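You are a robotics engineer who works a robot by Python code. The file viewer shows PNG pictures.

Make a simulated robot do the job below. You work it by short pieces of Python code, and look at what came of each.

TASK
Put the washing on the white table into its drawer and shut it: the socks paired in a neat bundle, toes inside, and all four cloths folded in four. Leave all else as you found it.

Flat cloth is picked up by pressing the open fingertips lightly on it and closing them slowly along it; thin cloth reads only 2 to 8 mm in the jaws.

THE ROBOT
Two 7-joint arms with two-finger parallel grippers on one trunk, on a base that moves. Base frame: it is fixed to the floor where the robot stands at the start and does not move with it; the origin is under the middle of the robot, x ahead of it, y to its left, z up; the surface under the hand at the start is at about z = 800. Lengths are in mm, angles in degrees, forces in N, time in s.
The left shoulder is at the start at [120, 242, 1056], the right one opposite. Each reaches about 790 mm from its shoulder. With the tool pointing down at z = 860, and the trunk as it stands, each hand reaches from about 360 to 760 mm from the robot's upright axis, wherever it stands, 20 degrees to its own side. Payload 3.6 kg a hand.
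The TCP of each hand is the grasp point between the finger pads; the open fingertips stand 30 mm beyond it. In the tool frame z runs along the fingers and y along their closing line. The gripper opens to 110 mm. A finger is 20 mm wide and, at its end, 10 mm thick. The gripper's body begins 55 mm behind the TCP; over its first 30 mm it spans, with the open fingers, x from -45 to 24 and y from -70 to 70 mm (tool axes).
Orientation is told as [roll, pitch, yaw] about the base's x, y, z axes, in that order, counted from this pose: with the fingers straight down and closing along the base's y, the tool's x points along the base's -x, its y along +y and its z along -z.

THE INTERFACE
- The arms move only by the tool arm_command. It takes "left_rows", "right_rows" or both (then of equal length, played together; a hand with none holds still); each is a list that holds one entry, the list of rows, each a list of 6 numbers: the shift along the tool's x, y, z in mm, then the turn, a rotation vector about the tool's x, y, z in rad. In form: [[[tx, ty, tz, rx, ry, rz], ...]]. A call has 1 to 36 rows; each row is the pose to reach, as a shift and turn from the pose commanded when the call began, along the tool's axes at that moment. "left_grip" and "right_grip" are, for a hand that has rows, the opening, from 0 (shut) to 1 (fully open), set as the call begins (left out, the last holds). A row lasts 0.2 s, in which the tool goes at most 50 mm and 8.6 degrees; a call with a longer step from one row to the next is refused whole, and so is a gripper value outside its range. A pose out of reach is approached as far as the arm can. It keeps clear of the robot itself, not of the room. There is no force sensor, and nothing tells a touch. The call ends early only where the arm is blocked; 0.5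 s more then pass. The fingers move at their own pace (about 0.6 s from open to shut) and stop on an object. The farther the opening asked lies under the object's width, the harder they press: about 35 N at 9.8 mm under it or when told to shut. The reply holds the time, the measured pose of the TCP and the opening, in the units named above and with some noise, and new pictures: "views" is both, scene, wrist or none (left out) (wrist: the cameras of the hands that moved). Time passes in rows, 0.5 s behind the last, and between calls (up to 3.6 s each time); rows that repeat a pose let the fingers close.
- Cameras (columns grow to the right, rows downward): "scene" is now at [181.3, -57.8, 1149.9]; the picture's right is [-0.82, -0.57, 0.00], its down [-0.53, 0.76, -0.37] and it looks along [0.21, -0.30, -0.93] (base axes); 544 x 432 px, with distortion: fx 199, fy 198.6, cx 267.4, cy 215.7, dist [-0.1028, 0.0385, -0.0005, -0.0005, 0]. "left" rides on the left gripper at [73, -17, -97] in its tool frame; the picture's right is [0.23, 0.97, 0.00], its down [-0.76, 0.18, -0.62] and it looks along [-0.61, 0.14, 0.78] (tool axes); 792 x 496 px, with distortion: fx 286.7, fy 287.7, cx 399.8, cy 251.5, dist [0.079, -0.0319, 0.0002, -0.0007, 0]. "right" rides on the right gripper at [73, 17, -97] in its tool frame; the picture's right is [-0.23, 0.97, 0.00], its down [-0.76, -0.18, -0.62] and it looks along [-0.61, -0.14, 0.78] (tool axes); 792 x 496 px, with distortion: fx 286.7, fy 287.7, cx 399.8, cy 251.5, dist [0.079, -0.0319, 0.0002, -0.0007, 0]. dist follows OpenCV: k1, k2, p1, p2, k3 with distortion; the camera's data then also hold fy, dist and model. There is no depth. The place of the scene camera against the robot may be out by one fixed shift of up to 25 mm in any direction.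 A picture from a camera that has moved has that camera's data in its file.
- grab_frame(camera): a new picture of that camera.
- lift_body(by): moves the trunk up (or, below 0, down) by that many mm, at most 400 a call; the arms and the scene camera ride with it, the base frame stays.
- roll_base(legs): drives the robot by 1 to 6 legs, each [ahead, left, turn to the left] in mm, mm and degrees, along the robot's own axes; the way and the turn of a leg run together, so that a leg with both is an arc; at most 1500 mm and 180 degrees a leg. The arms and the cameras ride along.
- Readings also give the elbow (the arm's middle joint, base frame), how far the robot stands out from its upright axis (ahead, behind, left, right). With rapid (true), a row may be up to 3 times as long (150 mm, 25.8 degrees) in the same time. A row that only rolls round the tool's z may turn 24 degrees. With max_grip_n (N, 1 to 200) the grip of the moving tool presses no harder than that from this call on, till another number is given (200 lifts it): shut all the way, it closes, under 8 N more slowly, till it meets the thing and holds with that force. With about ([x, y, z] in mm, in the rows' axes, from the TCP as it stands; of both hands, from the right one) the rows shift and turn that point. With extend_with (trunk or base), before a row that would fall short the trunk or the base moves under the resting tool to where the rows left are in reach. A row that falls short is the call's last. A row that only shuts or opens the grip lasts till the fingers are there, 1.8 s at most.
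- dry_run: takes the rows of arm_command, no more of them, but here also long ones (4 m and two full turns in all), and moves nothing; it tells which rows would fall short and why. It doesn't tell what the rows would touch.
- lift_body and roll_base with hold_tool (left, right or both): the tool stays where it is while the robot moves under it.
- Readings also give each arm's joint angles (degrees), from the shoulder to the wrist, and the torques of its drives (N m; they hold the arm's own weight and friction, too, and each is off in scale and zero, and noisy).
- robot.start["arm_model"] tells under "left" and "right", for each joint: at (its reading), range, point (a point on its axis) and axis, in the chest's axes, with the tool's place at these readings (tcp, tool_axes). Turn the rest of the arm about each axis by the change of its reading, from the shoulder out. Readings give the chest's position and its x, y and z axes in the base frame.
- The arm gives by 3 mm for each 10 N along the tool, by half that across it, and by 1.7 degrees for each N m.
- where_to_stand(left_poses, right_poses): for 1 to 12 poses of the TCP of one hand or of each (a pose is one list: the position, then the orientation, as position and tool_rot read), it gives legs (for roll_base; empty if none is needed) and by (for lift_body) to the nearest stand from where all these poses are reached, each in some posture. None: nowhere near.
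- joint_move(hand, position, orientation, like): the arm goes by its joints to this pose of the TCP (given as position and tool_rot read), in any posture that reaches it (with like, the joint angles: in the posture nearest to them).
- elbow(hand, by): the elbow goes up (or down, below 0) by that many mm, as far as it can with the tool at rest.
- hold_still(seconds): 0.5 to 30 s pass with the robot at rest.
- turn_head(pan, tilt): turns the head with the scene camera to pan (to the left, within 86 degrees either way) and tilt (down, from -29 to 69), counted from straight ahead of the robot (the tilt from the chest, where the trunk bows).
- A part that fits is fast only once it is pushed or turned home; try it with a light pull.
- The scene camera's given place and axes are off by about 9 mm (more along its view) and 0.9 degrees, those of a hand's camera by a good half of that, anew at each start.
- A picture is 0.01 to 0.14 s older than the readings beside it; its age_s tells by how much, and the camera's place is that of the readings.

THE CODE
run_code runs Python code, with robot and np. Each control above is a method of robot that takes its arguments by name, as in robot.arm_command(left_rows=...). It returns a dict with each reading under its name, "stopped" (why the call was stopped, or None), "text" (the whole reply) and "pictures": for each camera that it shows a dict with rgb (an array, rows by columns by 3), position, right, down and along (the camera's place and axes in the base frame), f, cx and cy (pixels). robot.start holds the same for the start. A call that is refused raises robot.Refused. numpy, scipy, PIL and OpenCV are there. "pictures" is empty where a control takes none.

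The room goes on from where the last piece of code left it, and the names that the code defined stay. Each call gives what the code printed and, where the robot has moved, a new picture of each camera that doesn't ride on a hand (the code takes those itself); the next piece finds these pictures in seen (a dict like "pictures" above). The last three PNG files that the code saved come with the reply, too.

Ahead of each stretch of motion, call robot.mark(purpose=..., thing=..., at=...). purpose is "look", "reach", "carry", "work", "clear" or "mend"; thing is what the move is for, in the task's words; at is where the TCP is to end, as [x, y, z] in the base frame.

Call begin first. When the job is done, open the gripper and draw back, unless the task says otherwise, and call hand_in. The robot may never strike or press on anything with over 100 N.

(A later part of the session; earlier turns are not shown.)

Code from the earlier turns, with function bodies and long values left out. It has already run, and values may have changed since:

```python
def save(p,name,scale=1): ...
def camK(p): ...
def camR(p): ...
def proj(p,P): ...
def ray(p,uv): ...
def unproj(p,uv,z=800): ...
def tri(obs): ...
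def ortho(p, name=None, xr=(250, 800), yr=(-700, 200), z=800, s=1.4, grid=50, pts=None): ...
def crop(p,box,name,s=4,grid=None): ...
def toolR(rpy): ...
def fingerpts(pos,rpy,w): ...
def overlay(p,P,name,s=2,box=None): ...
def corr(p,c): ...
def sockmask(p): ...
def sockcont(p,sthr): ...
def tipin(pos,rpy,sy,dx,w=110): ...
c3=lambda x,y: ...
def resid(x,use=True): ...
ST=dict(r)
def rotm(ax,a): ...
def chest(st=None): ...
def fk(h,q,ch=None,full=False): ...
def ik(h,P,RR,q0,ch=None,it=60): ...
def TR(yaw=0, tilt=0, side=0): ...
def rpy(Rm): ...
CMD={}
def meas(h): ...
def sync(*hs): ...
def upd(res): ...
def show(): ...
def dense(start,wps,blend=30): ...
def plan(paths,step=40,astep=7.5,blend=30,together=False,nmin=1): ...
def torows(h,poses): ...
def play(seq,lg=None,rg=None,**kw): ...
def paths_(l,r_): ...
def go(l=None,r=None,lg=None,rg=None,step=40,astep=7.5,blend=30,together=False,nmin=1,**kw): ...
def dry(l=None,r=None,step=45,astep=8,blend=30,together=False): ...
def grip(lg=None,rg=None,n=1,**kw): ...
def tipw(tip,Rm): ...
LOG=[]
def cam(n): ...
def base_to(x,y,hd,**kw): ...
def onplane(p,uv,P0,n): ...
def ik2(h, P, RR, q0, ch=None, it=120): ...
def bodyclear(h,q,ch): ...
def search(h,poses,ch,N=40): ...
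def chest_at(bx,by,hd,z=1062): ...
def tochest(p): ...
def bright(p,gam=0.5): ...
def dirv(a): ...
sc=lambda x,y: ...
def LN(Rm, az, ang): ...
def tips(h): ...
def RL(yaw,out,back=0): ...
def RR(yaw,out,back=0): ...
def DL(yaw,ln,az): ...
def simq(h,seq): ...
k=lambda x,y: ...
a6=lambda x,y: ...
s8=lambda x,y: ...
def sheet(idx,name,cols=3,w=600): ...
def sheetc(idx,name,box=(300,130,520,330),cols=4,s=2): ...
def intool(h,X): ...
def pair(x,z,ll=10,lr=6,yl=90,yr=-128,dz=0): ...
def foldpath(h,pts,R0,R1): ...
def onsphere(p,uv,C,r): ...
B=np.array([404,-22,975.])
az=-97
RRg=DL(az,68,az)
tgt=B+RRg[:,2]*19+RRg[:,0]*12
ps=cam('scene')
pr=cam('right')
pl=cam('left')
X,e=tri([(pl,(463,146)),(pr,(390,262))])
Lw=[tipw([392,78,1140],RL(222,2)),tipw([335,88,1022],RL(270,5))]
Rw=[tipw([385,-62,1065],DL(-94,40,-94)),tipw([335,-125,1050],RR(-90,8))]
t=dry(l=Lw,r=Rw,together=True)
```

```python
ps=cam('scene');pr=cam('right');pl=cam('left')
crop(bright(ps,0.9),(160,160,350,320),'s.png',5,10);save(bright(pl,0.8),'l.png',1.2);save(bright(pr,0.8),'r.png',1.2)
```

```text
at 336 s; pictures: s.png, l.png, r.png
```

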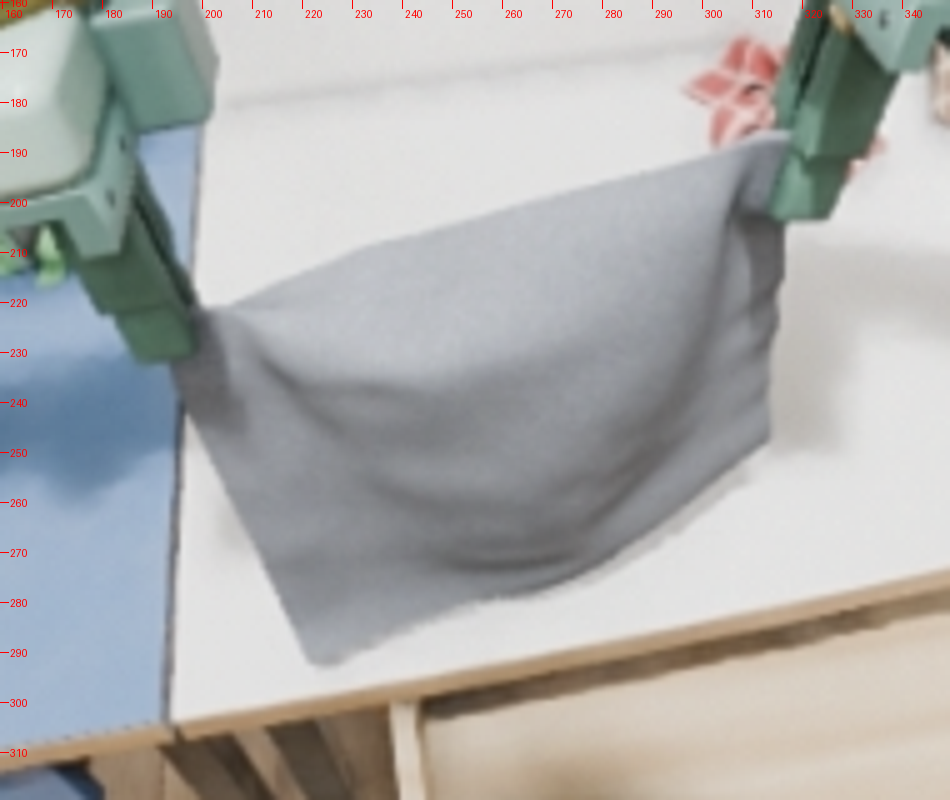

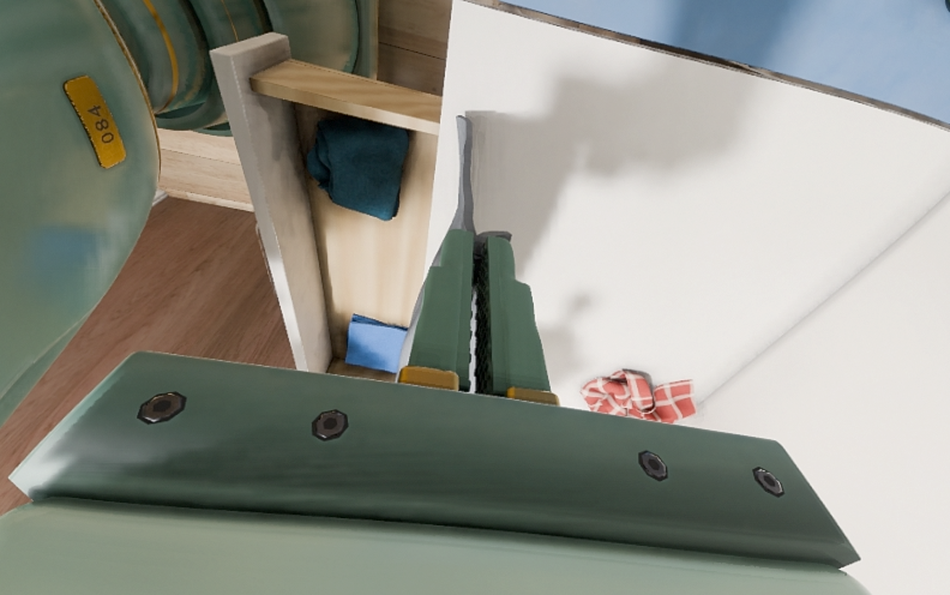

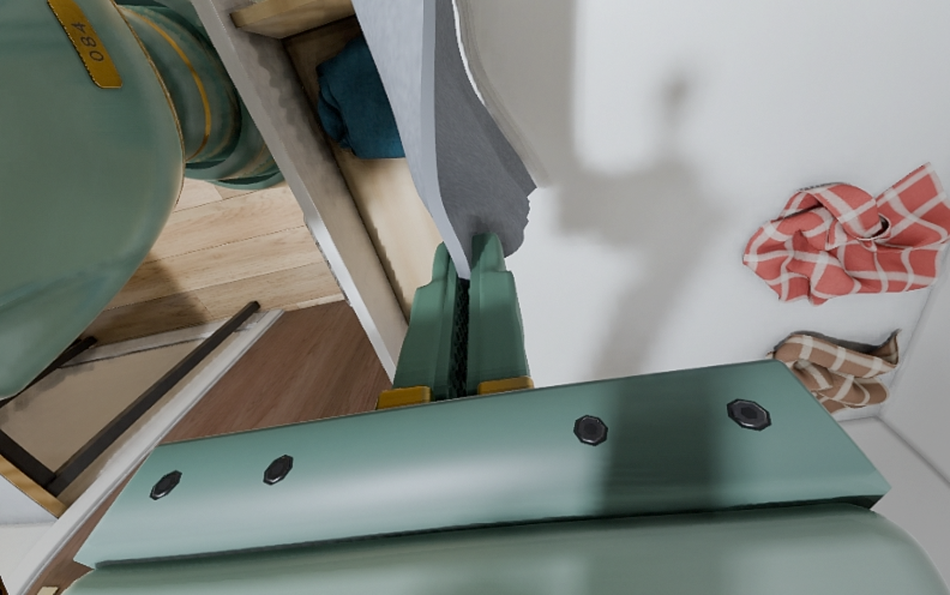

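```python
a,e=tri([(pl,(384,97)),(ps,(221.5,292))]);print(a.round(),e,np.linalg.norm(a-tips('left')))
a,e=tri([(pr,(447,157)),(ps,(313.5,247))]);print(a.round(),e,np.linalg.norm(a-tips('right')))
crop(bright(pl,0.8),(350,70,450,230),'l.png',6,10)
```

```text
[320.  77. 802.] [3.5135872559002106, 3.5135872559001133] 221.13387534793097
[ 379. -159.  844.] [6.096831822913605, 6.096831822913673] 212.8365366868299
at 336 s; pictures: l.png
```

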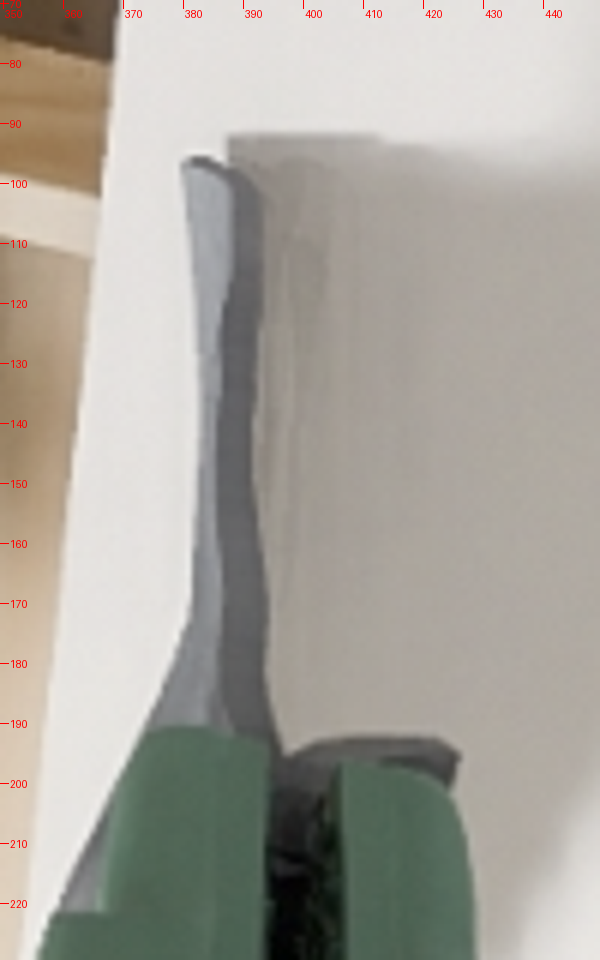

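```python
robot.mark(purpose='work',thing='grey cloth',at=[562,93,922])
def pr_(x,z,bk): return tipw([x,91,z],RL(270,5,bk)),tipw([x,-128,z],RR(-90,8,bk))
W=[pr_(345,1016,0),pr_(440,992,0),pr_(515,942,3),pr_(566,892,7)]
Lw=[w[0] for w in W];Rw=[w[1] for w in W]
t=dry(l=Lw,r=Rw,together=True)
if 'every row' in t:
    go(l=Lw,r=Rw,together=True,step=26,blend=20);show()
    ps=cam('scene');pr=cam('right');pl=cam('left')
    crop(ps,(185,170,325,290),'s.png',7,10);ortho(pl,'l.png',xr=(290,620),yr=(-200,160),z=802,s=2.5,grid=20);ortho(pr,'r.png',xr=(290,620),yr=(-200,160),z=802,s=2.5,grid=20)
```

```text
8 rows: every row is in reach
l [564.   96.5 919.9] [  6.9  -4.7 -90.4] w 4.1 d [ 1.6  2.9 -1.8] q [ 104.    6. -112.   49.  -97.   82.  107.] el [ 303.  270. 1163.]
r [ 560.1 -129.7  920.7] [  6.8   7.8 -89. ] w 3.2 d [-2.3  2.5 -0.8] q [ 108.   20. -117.   60.  -89.   75.  -76.] el [ 296. -299. 1181.]
t 339.2 base [-90.9, 22.5, 0.2] chest [-25.7, 21.4, 1155.0] out [704.0, 324.0, 324.0, 401.0]
at 339 s; pictures: scene, s.png, l.png, r.png
```

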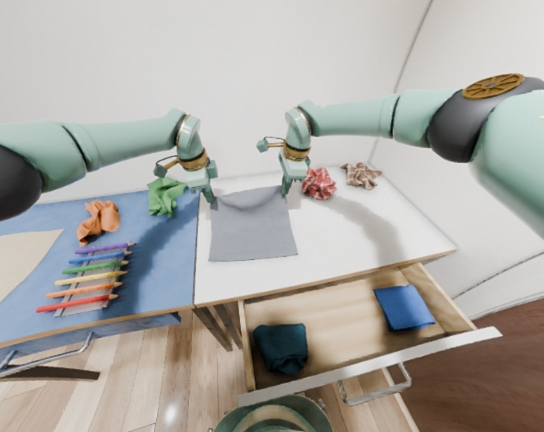

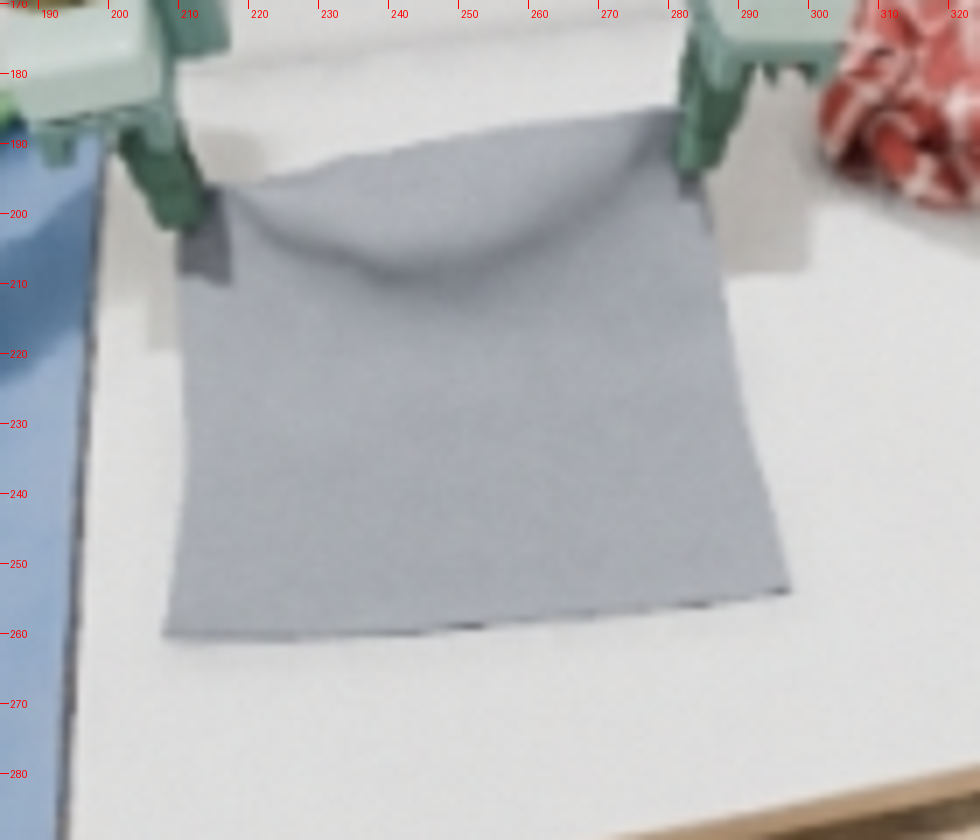

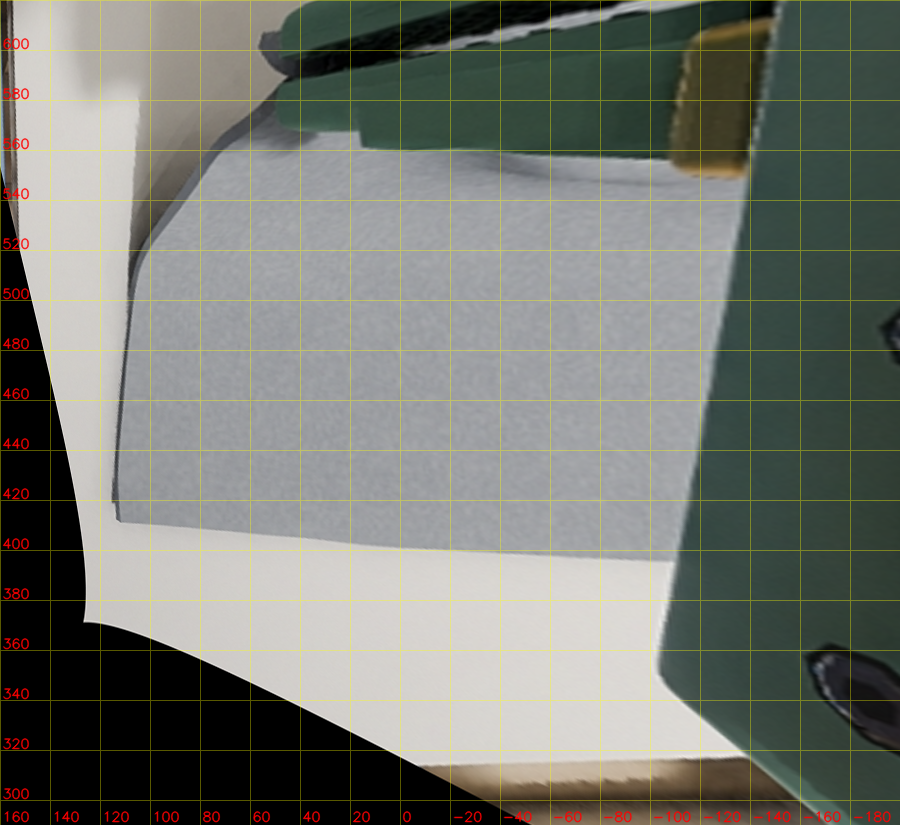

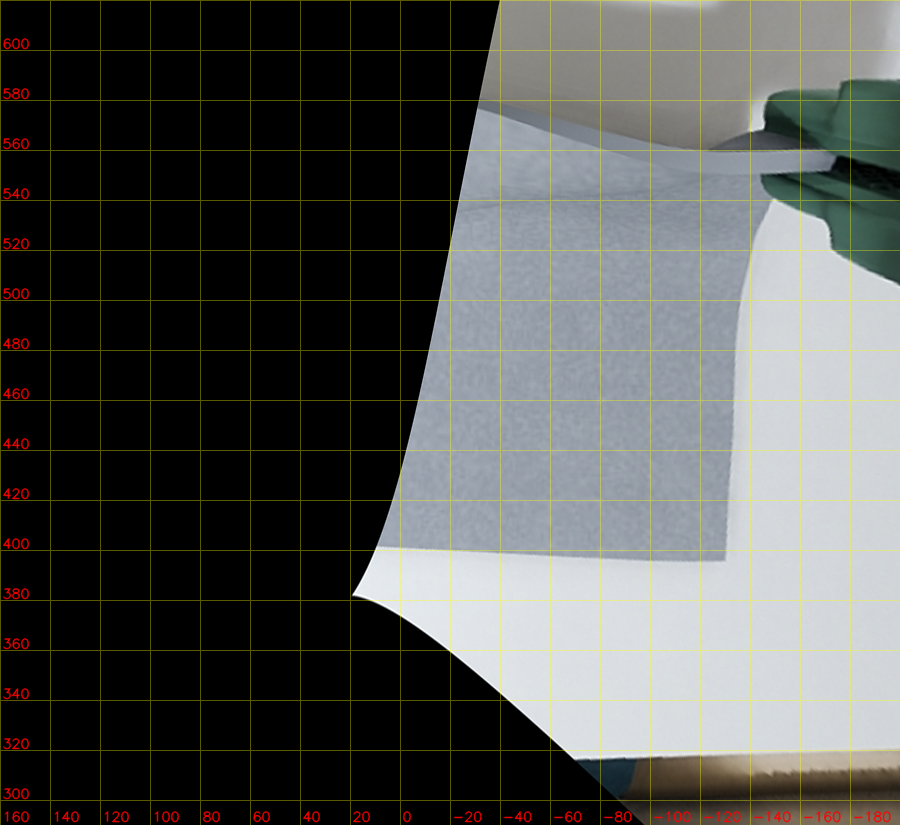

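```python
robot.mark(purpose='work',thing='grey cloth',at=[436,107,846])
Lp=[[538,96,880],[500,99,870],[468,101,848],[452,101,821]]
Rp=[[520,-128,886],[470,-127,876],[438,-125,850],[423,-125,820]]
Lw=foldpath('left',Lp,CMD['left'][1],DL(248,33,158));Rw=foldpath('right',Rp,CMD['right'][1],DL(-72,33,-162))
t=dry(l=Lw,r=Rw,together=True,step=24)
if 'every row' in t:
    go(l=Lw,r=Rw,together=True,step=24,blend=20);show()
    ps=cam('scene');pr=cam('right');pl=cam('left')
    crop(ps,(165,190,345,310),'s.png',6,10);save(pl,'l.png',1.2);save(pr,'r.png',1.2)
```

```text
9 rows: every row is in reach
l [437.3 107.2 845.7] [  32.8    0.  -112. ] w 4.1 d [ 0.4  0.1 -0.5] q [ 101.   29. -118.  109. -152.   60.  154.] el [ 278.  395. 1141.]
r [ 404.7 -129.7  844.4] [ 33.   -0.1 -71.9] w 3.2 d [-2.8  0.3 -0.8] q [ 107.   39. -129.  120. -160.   59.  -16.] el [ 252. -397. 1161.]
t 341.6 base [-90.9, 22.5, 0.2] chest [-25.2, 21.5, 1153.4] out [557.0, 324.0, 442.0, 495.0]
at 342 s; pictures: scene, s.png, l.png, r.png
```

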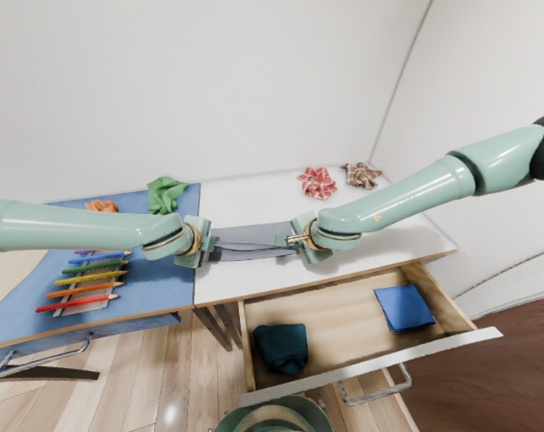

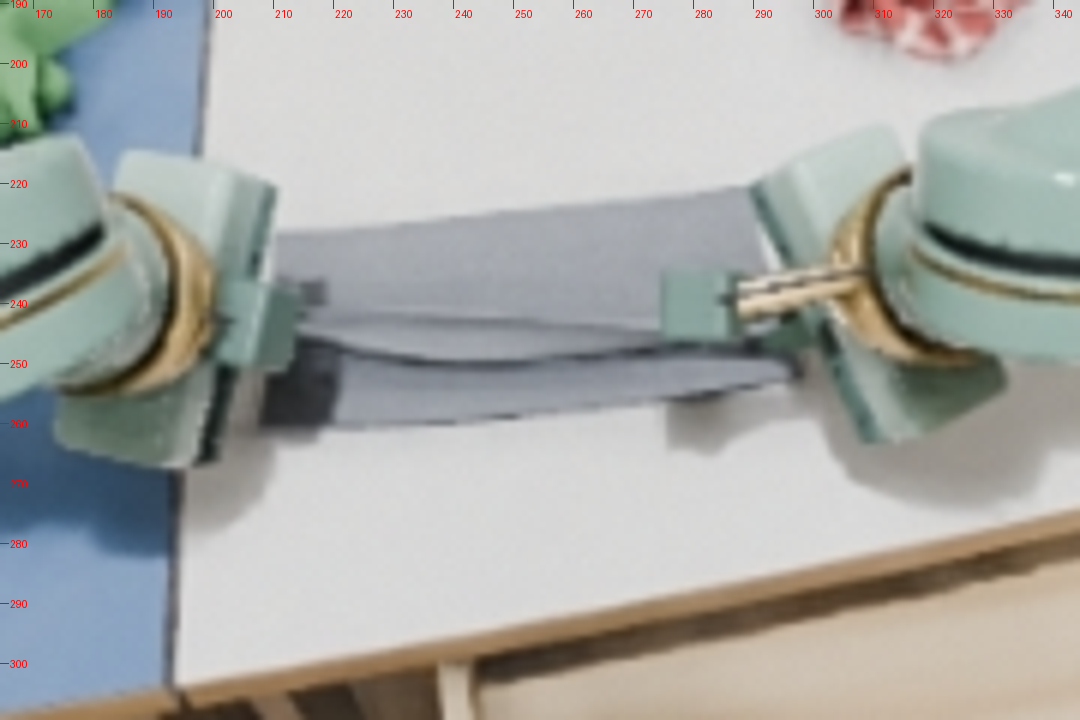

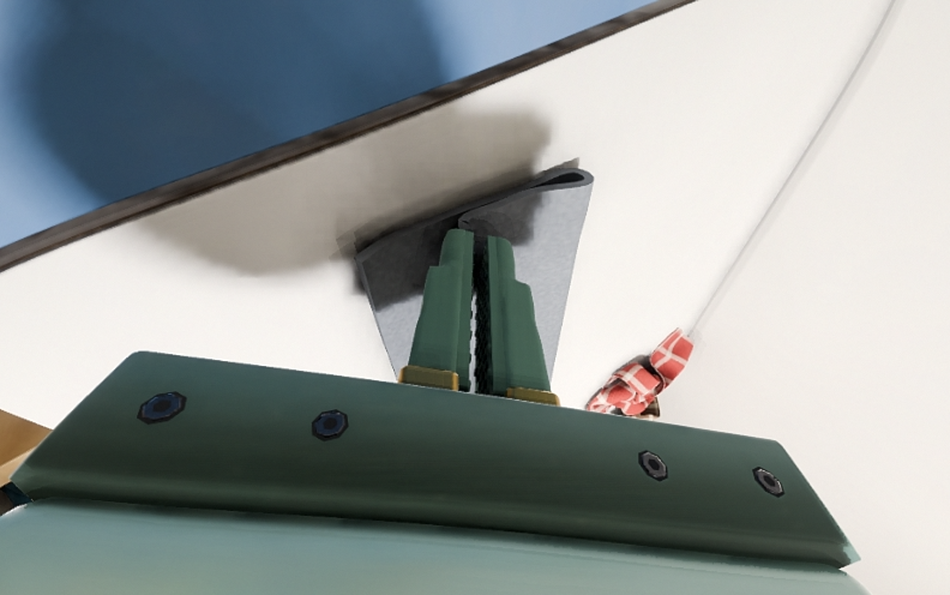

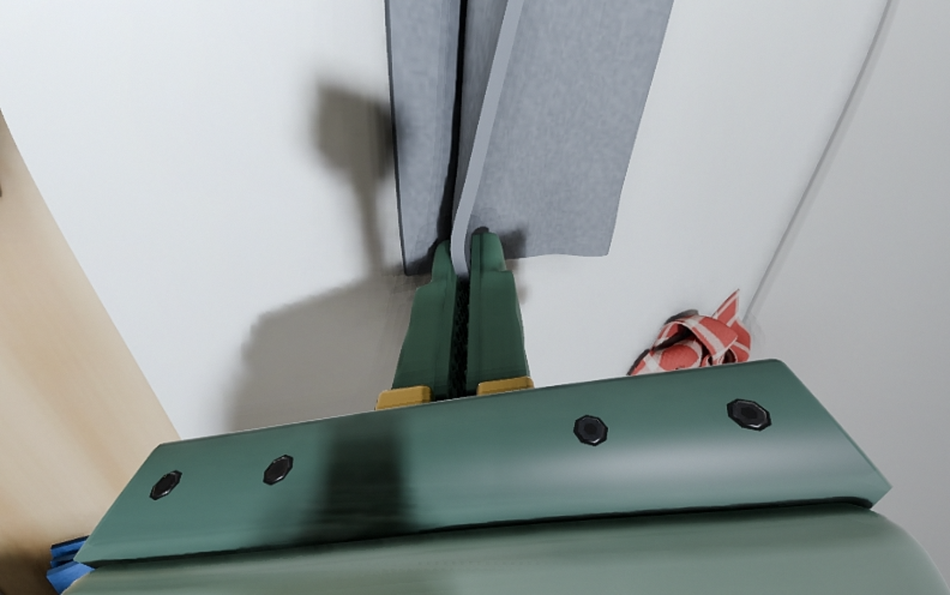

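```python
print('L fold',unproj(pl,(495,149),808).round(),'L corner',unproj(pl,(297,214),802).round())
print('R fold',unproj(pr,(506,212),808).round(),'R corner',unproj(pr,(337,228),802).round())
print(unproj(ps,[(211,228),(250,224.5),(288,220.5)],810).round(),unproj(ps,[(208,260),(250,258.5),(296,253)],802).round())
crop(bright(pl,0.7),(280,110,520,280),'l.png',4.5,10)
```

```text
L fold [[532.  99. 808.]] L corner [[416. 111. 802.]]
R fold [[ 524. -141.  808.]] R corner [[ 400. -131.  802.]]
[[ 525.  108.  810.]
 [ 518.  -13.  810.]
 [ 514. -133.  810.]] [[ 415.  115.  802.]
 [ 400.    1.  802.]
 [ 396. -127.  802.]]
at 342 s; pictures: l.png
```

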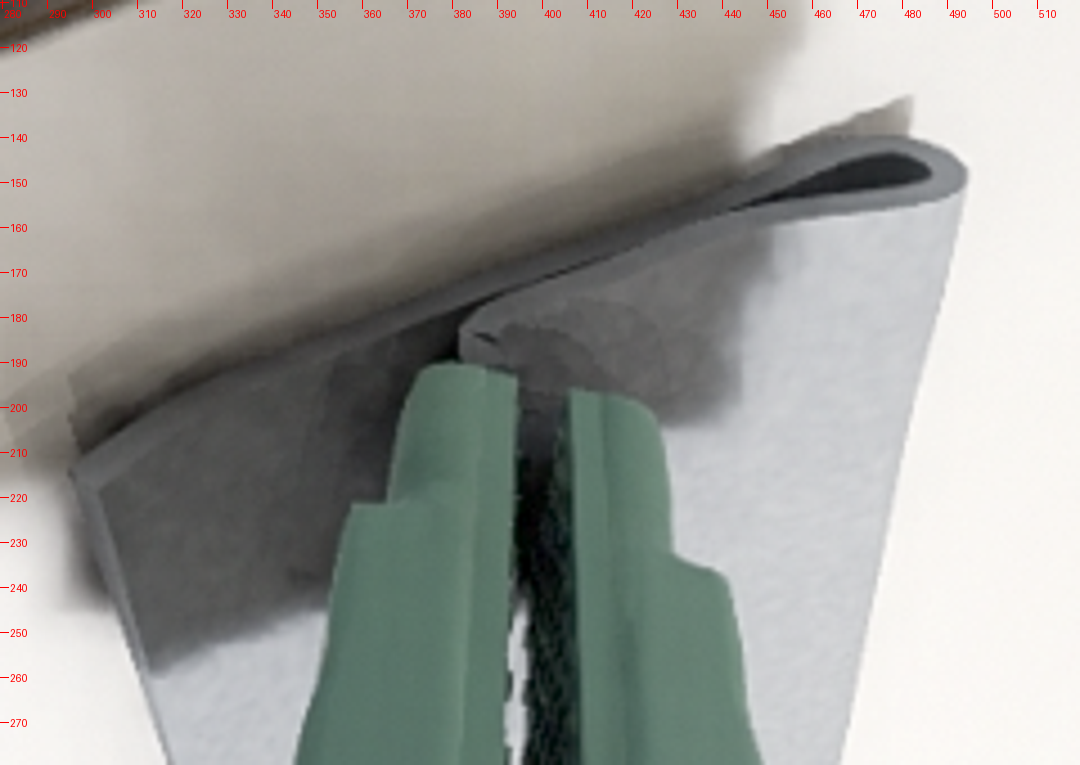

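```python
RLf=CMD['left'][1];RRf=CMD['right'][1]
robot.mark(purpose='clear',thing='grey cloth',at=[385,190,930])
go(l=[tipw([452,102,824],RLf)],r=[tipw([423,-126,824],RRf)],lg=27,rg=27,max_grip_n=100,nmin=2)
show()
pl=cam('left');pr=cam('right');sheetc([len(LOG)-2,len(LOG)-1],'a.png',box=(280,100,540,320),cols=2,s=3)
```

```text
l [438.4 109.2 848.8] [  32.8    0.  -112. ] w 27.2 d [ 1.5  1.1 -0.4] q [ 101.   30. -118.  109. -152.   60.  154.] el [ 275.  397. 1138.]
r [ 406.5 -129.4  848.3] [ 33.    0.1 -71.9] w 27.1 d [-1.   1.6 -0.9] q [ 108.   39. -129.  121. -159.   59.  -16.] el [ 254. -399. 1167.]
t 342.2 base [-90.9, 22.5, 0.2] chest [-25.0, 21.5, 1153.3] out [566.0, 324.0, 444.0, 497.0]
at 342 s; pictures: scene, a.png
```

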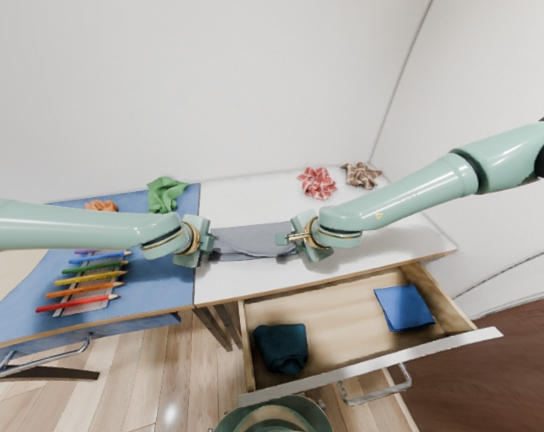

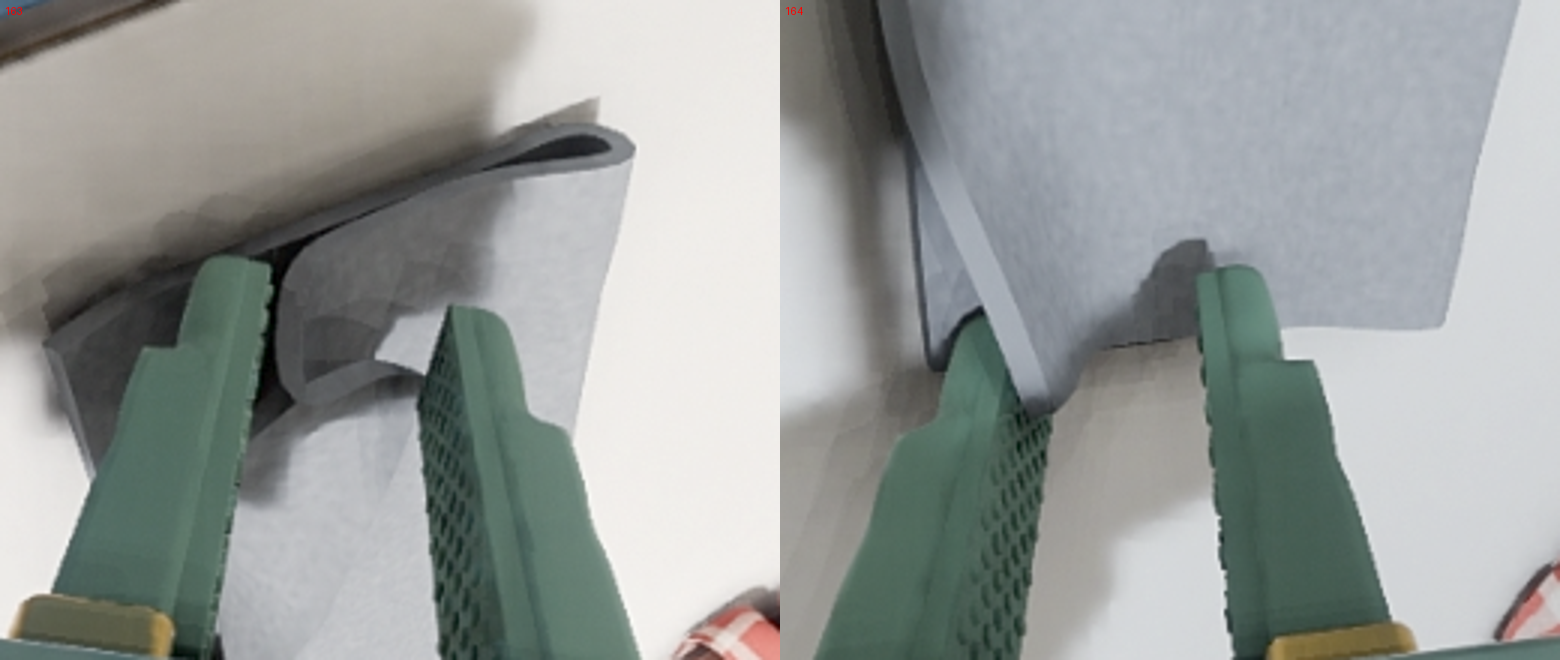

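```python
Lw=[tipw([420,115,829],RLf),tipw([400,150,860],DL(245,25,150)),tipw([385,205,920],DL(225,8,140))]
Rw=[tipw([395,-138,829],RRf),tipw([392,-150,862],DL(-55,22,-160)),tipw([430,-110,895],TR(-15))]
t=dry(l=Lw,r=Rw,together=True)
if 'every row' in t:
    go(l=Lw,r=Rw,together=True,step=30,blend=12,astep=8.3);show()
    ps=cam('scene');pr=cam('right')
    crop(ps,(165,190,345,310),'s.png',6,10);ortho(pr,'o.png',xr=(350,570),yr=(-200,160),z=805,s=3,grid=20);ortho(ps,'o2.png',xr=(350,570),yr=(-200,160),z=805,s=3,grid=20)
```

```text
10 rows: every row is in reach
l [381.2 209.  951.3] [   7.8    0.5 -134.7] w 27.2 d [-0.6  1.3  1.6] q [ 123.   44. -120.  115. -105.   75.   91.] el [ 220.  462. 1229.]
r [ 429.1 -109.2  924.4] [ -0.1   0.2 -14.7] w 27.1 d [-0.9  0.8 -0.6] q [ 120.   24. -124.   95.  -94.   76. -126.] el [ 277. -326. 1232.]
t 344.7 base [-90.9, 22.5, 0.2] chest [-25.2, 21.6, 1153.9] out [578.0, 324.0, 511.0, 425.0]
at 345 s; pictures: scene, s.png, o.png, o2.png
```

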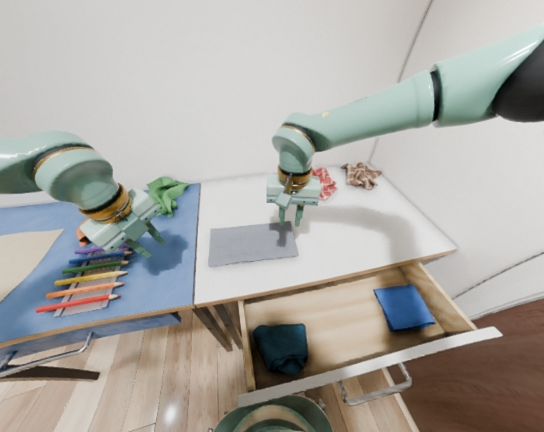

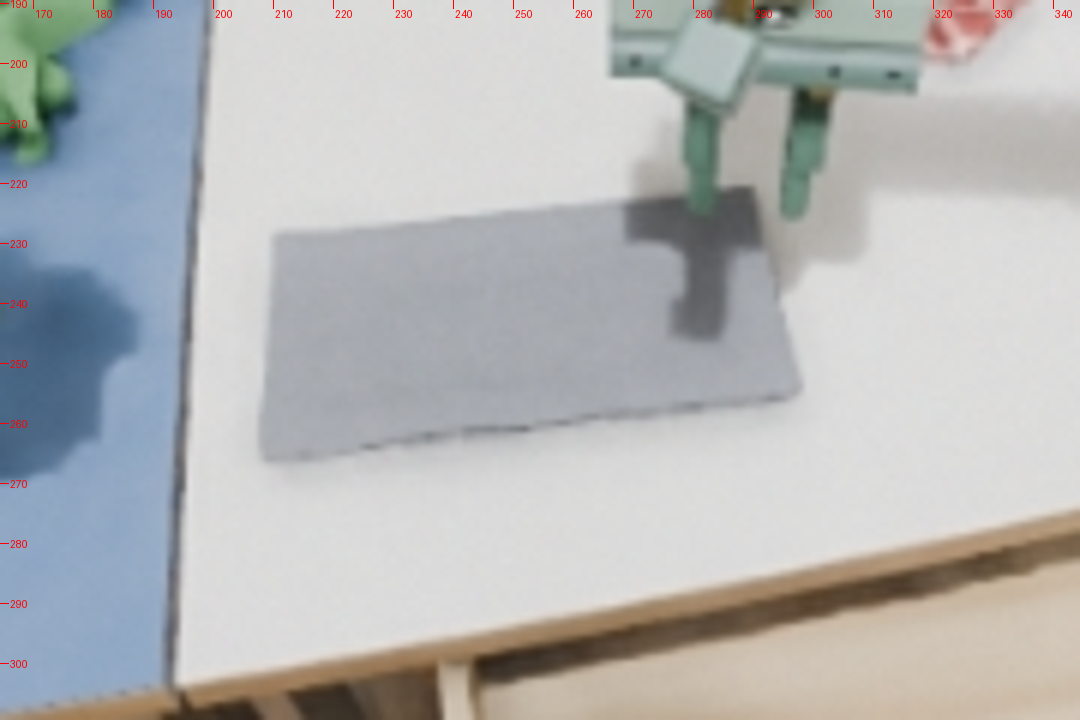

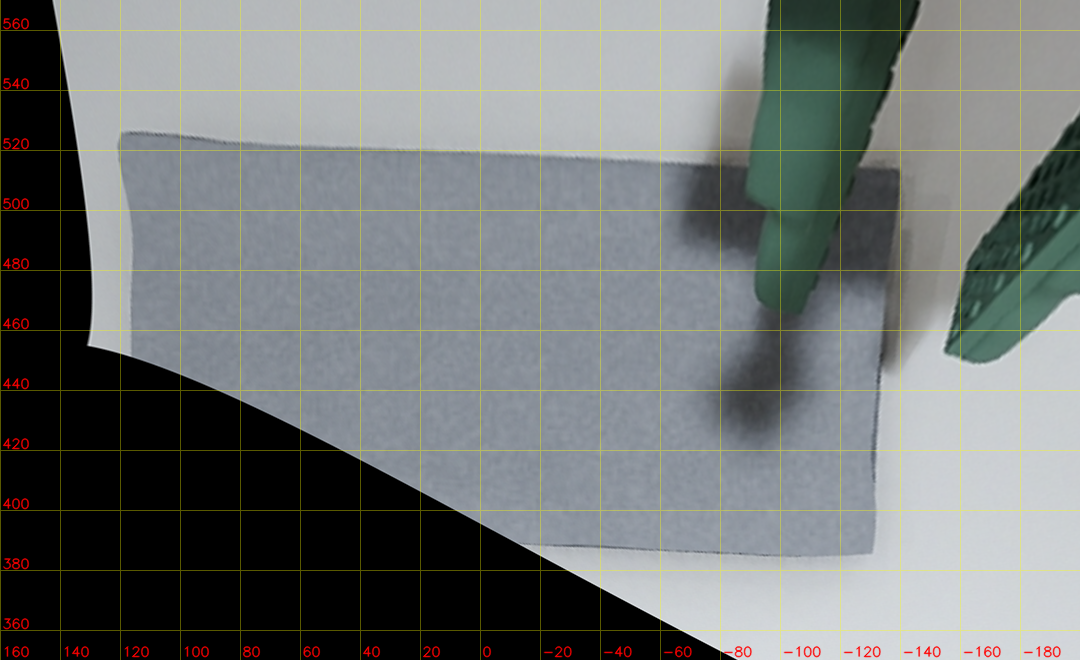

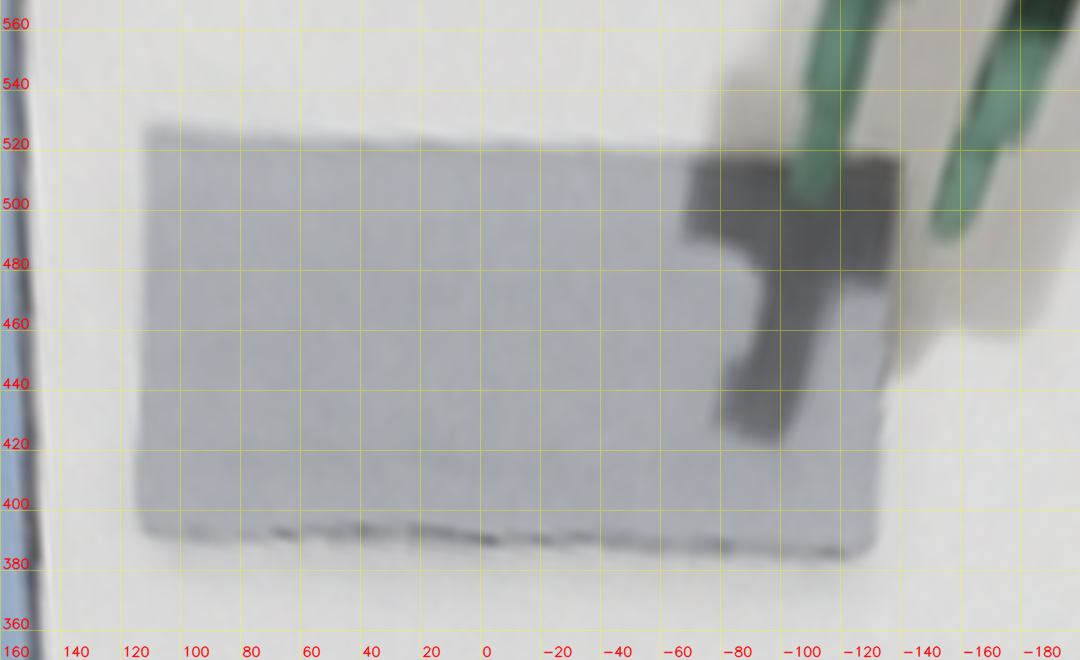

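```python
sync()
Rp_=TR(-2.5);cg=np.array([453,-102,0])
robot.mark(purpose='reach',thing='grey cloth',at=[453,-102,832])
go(r=[tipw(cg+[0,0,828],Rp_),tipw(cg+[0,0,802],Rp_)],rg=46,step=[32,14],blend=10,max_grip_n=100);show()
pr=cam('right');save(bright(pr,0.8),'r.png',1.2);ortho(pr,'o.png',xr=(370,540),yr=(-170,0),z=806,s=4,grid=20)
```

```text
l [382.7 208.5 951.5] [   7.9    0.6 -134.9] w 27.2 d [ 1.5 -0.5  0.2] q [ 123.   43. -120.  115. -105.   75.   91.] el [ 224.  460. 1231.]
r [ 455.1 -101.3  835.9] [-0.2 -0.5 -2.8] w 45.8 d [2.1 0.7 3.9] q [ 108.   19. -126.   82.  -96.   68. -138.] el [ 297. -298. 1174.]
t 346.0 base [-91.0, 22.4, 0.2] chest [-26.5, 22.2, 1154.3] out [601.0, 324.0, 511.0, 398.0]
at 346 s; pictures: scene, r.png, o.png
```

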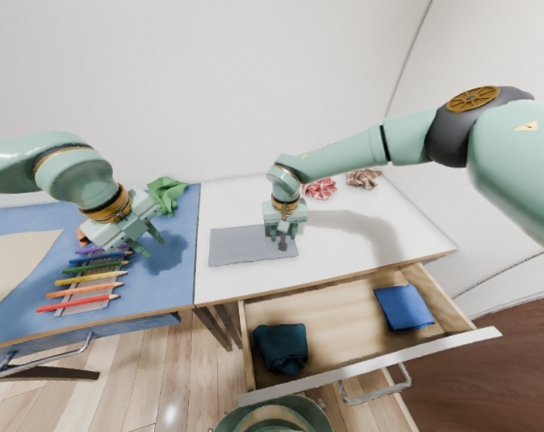

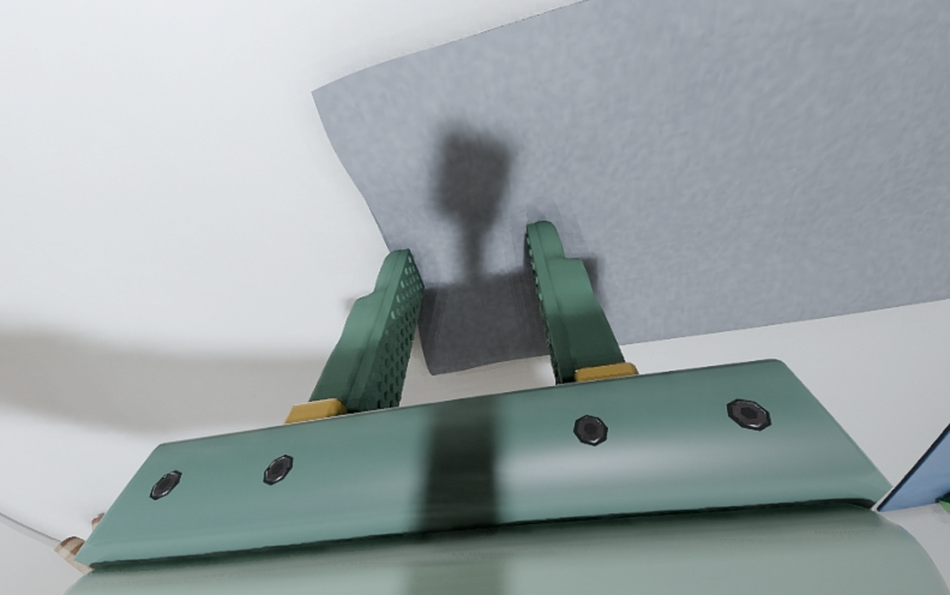

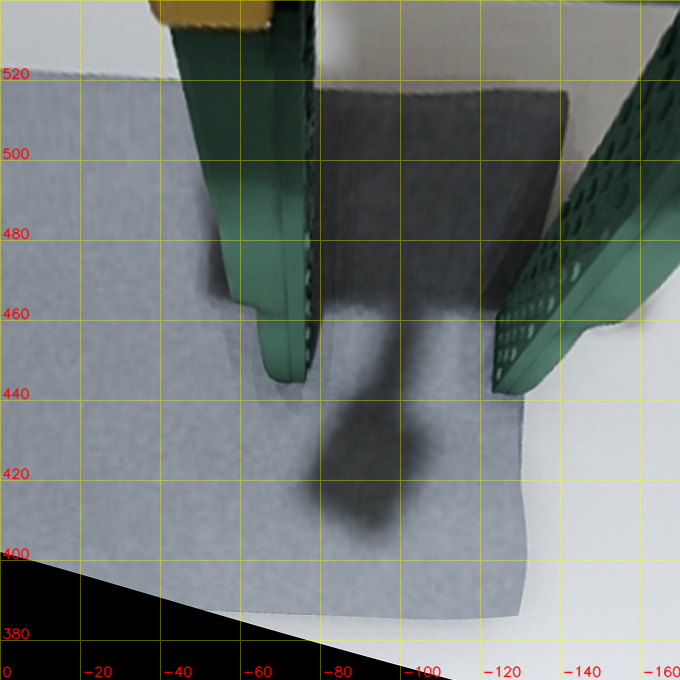

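```python
grip(rg=0,max_grip_n=7.5);print(ST['right_grip_width'])
grip(rg=0,max_grip_n=25);print(ST['right_grip_width'])
if ST['right_grip_width']>5:
    robot.mark(purpose='work',thing='grey cloth',at=[449,-150,905])
    go(r=[tipw([451,-150,825],Rp_),tipw([450,-172,852],Rp_),tipw([451,-150,878],Rp_)],step=24,blend=15)
show()
pr=cam('right');ps=cam('scene');save(bright(pr,0.8),'r.png',1.2);crop(ps,(205,170,345,300),'s.png',6,10);ortho(ps,'o2.png',xr=(350,570),yr=(-200,160),z=805,s=3,grid=20)
```

```text
13.8
4.6
l [383.1 208.7 951.2] [   7.9    0.6 -134.9] w 27.2 d [ 1.9 -0.3 -0.1] q [ 123.   43. -120.  115. -105.   75.   91.] el [ 224.  462. 1231.]
r [ 452.9 -101.6  837.3] [ 0.2 -0.6 -2.6] w 4.6 d [-0.1  0.4  5.3] q [ 108.   19. -126.   83.  -96.   68. -138.] el [ 297. -299. 1172.]
t 349.6 base [-90.9, 22.4, 0.2] chest [-27.3, 22.2, 1154.1] out [601.0, 324.0, 511.0, 399.0]
at 350 s; pictures: scene, r.png, s.png, o2.png
```

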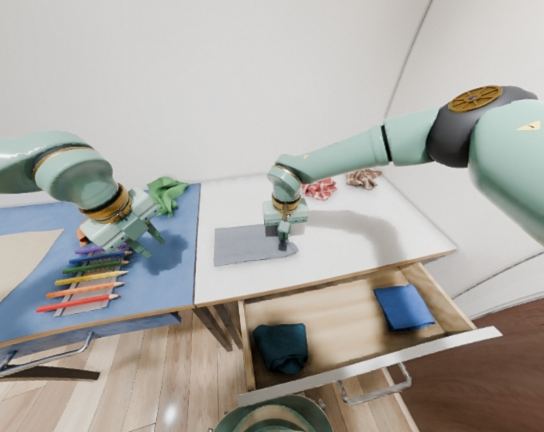

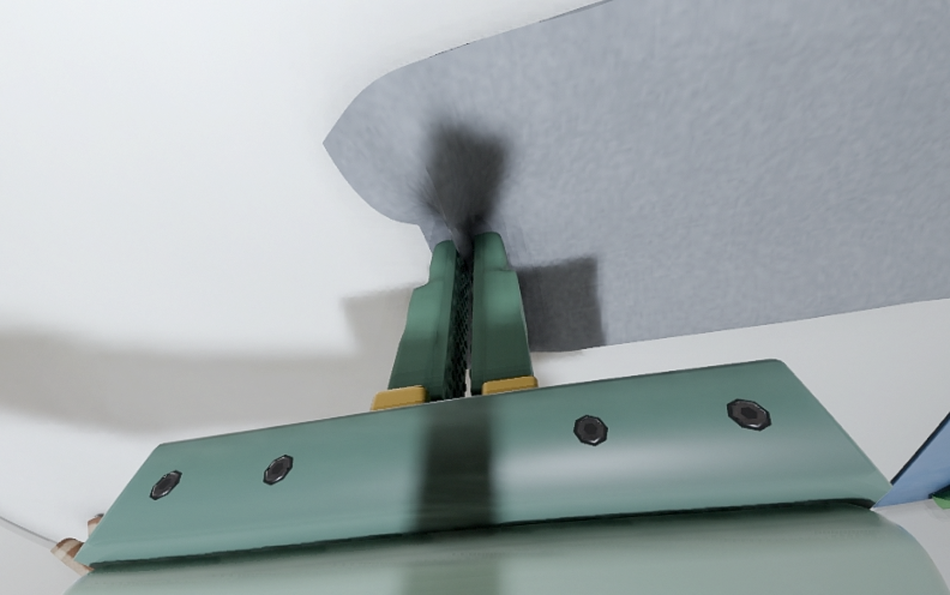

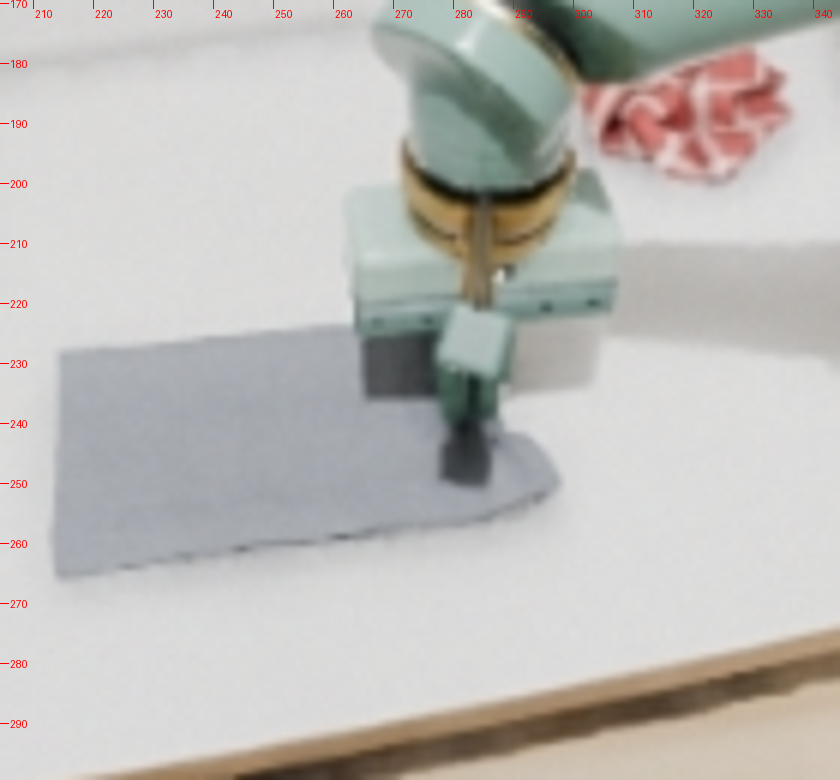

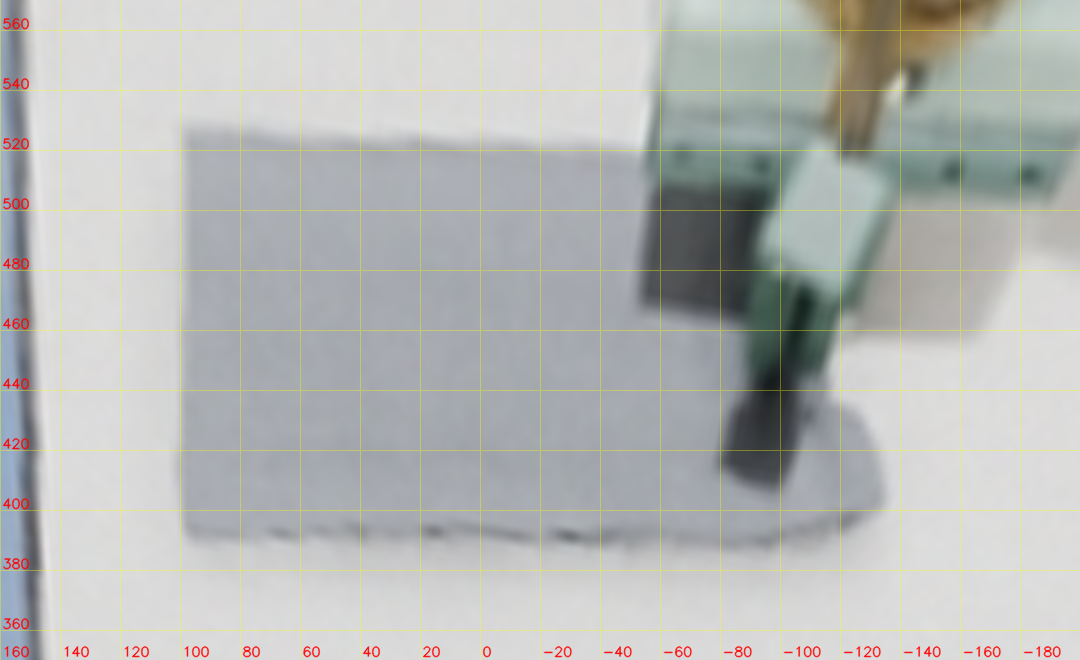

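```python
robot.mark(purpose='mend',thing='grey cloth',at=[453,-102,850])
go(r=[tipw([454,-102,822],Rp_)],rg=58,max_grip_n=100,nmin=3);show()
pr=cam('right');ps=cam('scene');save(bright(pr,0.8),'r.png',1.2);ortho(pr,'o.png',xr=(370,540),yr=(-170,0),z=806,s=4,grid=20);ortho(ps,'o2.png',xr=(350,570),yr=(-200,160),z=805,s=3,grid=20)
```

```text
l [382.3 208.  951.2] [   7.9    0.5 -134.9] w 27.2 d [ 1.1 -1.  -0.1] q [ 123.   44. -120.  115. -105.   75.   91.] el [ 221.  463. 1228.]
r [ 454.8 -103.   851.4] [ 0.  -0.4 -2.5] w 58.1 d [ 0.8 -1.  -0.6] q [ 110.   20. -125.   84.  -96.   70. -138.] el [ 300. -300. 1181.]
t 350.8 base [-90.9, 22.5, 0.2] chest [-25.6, 22.2, 1153.7] out [601.0, 324.0, 511.0, 402.0]
at 351 s; pictures: scene, r.png, o.png, o2.png
```

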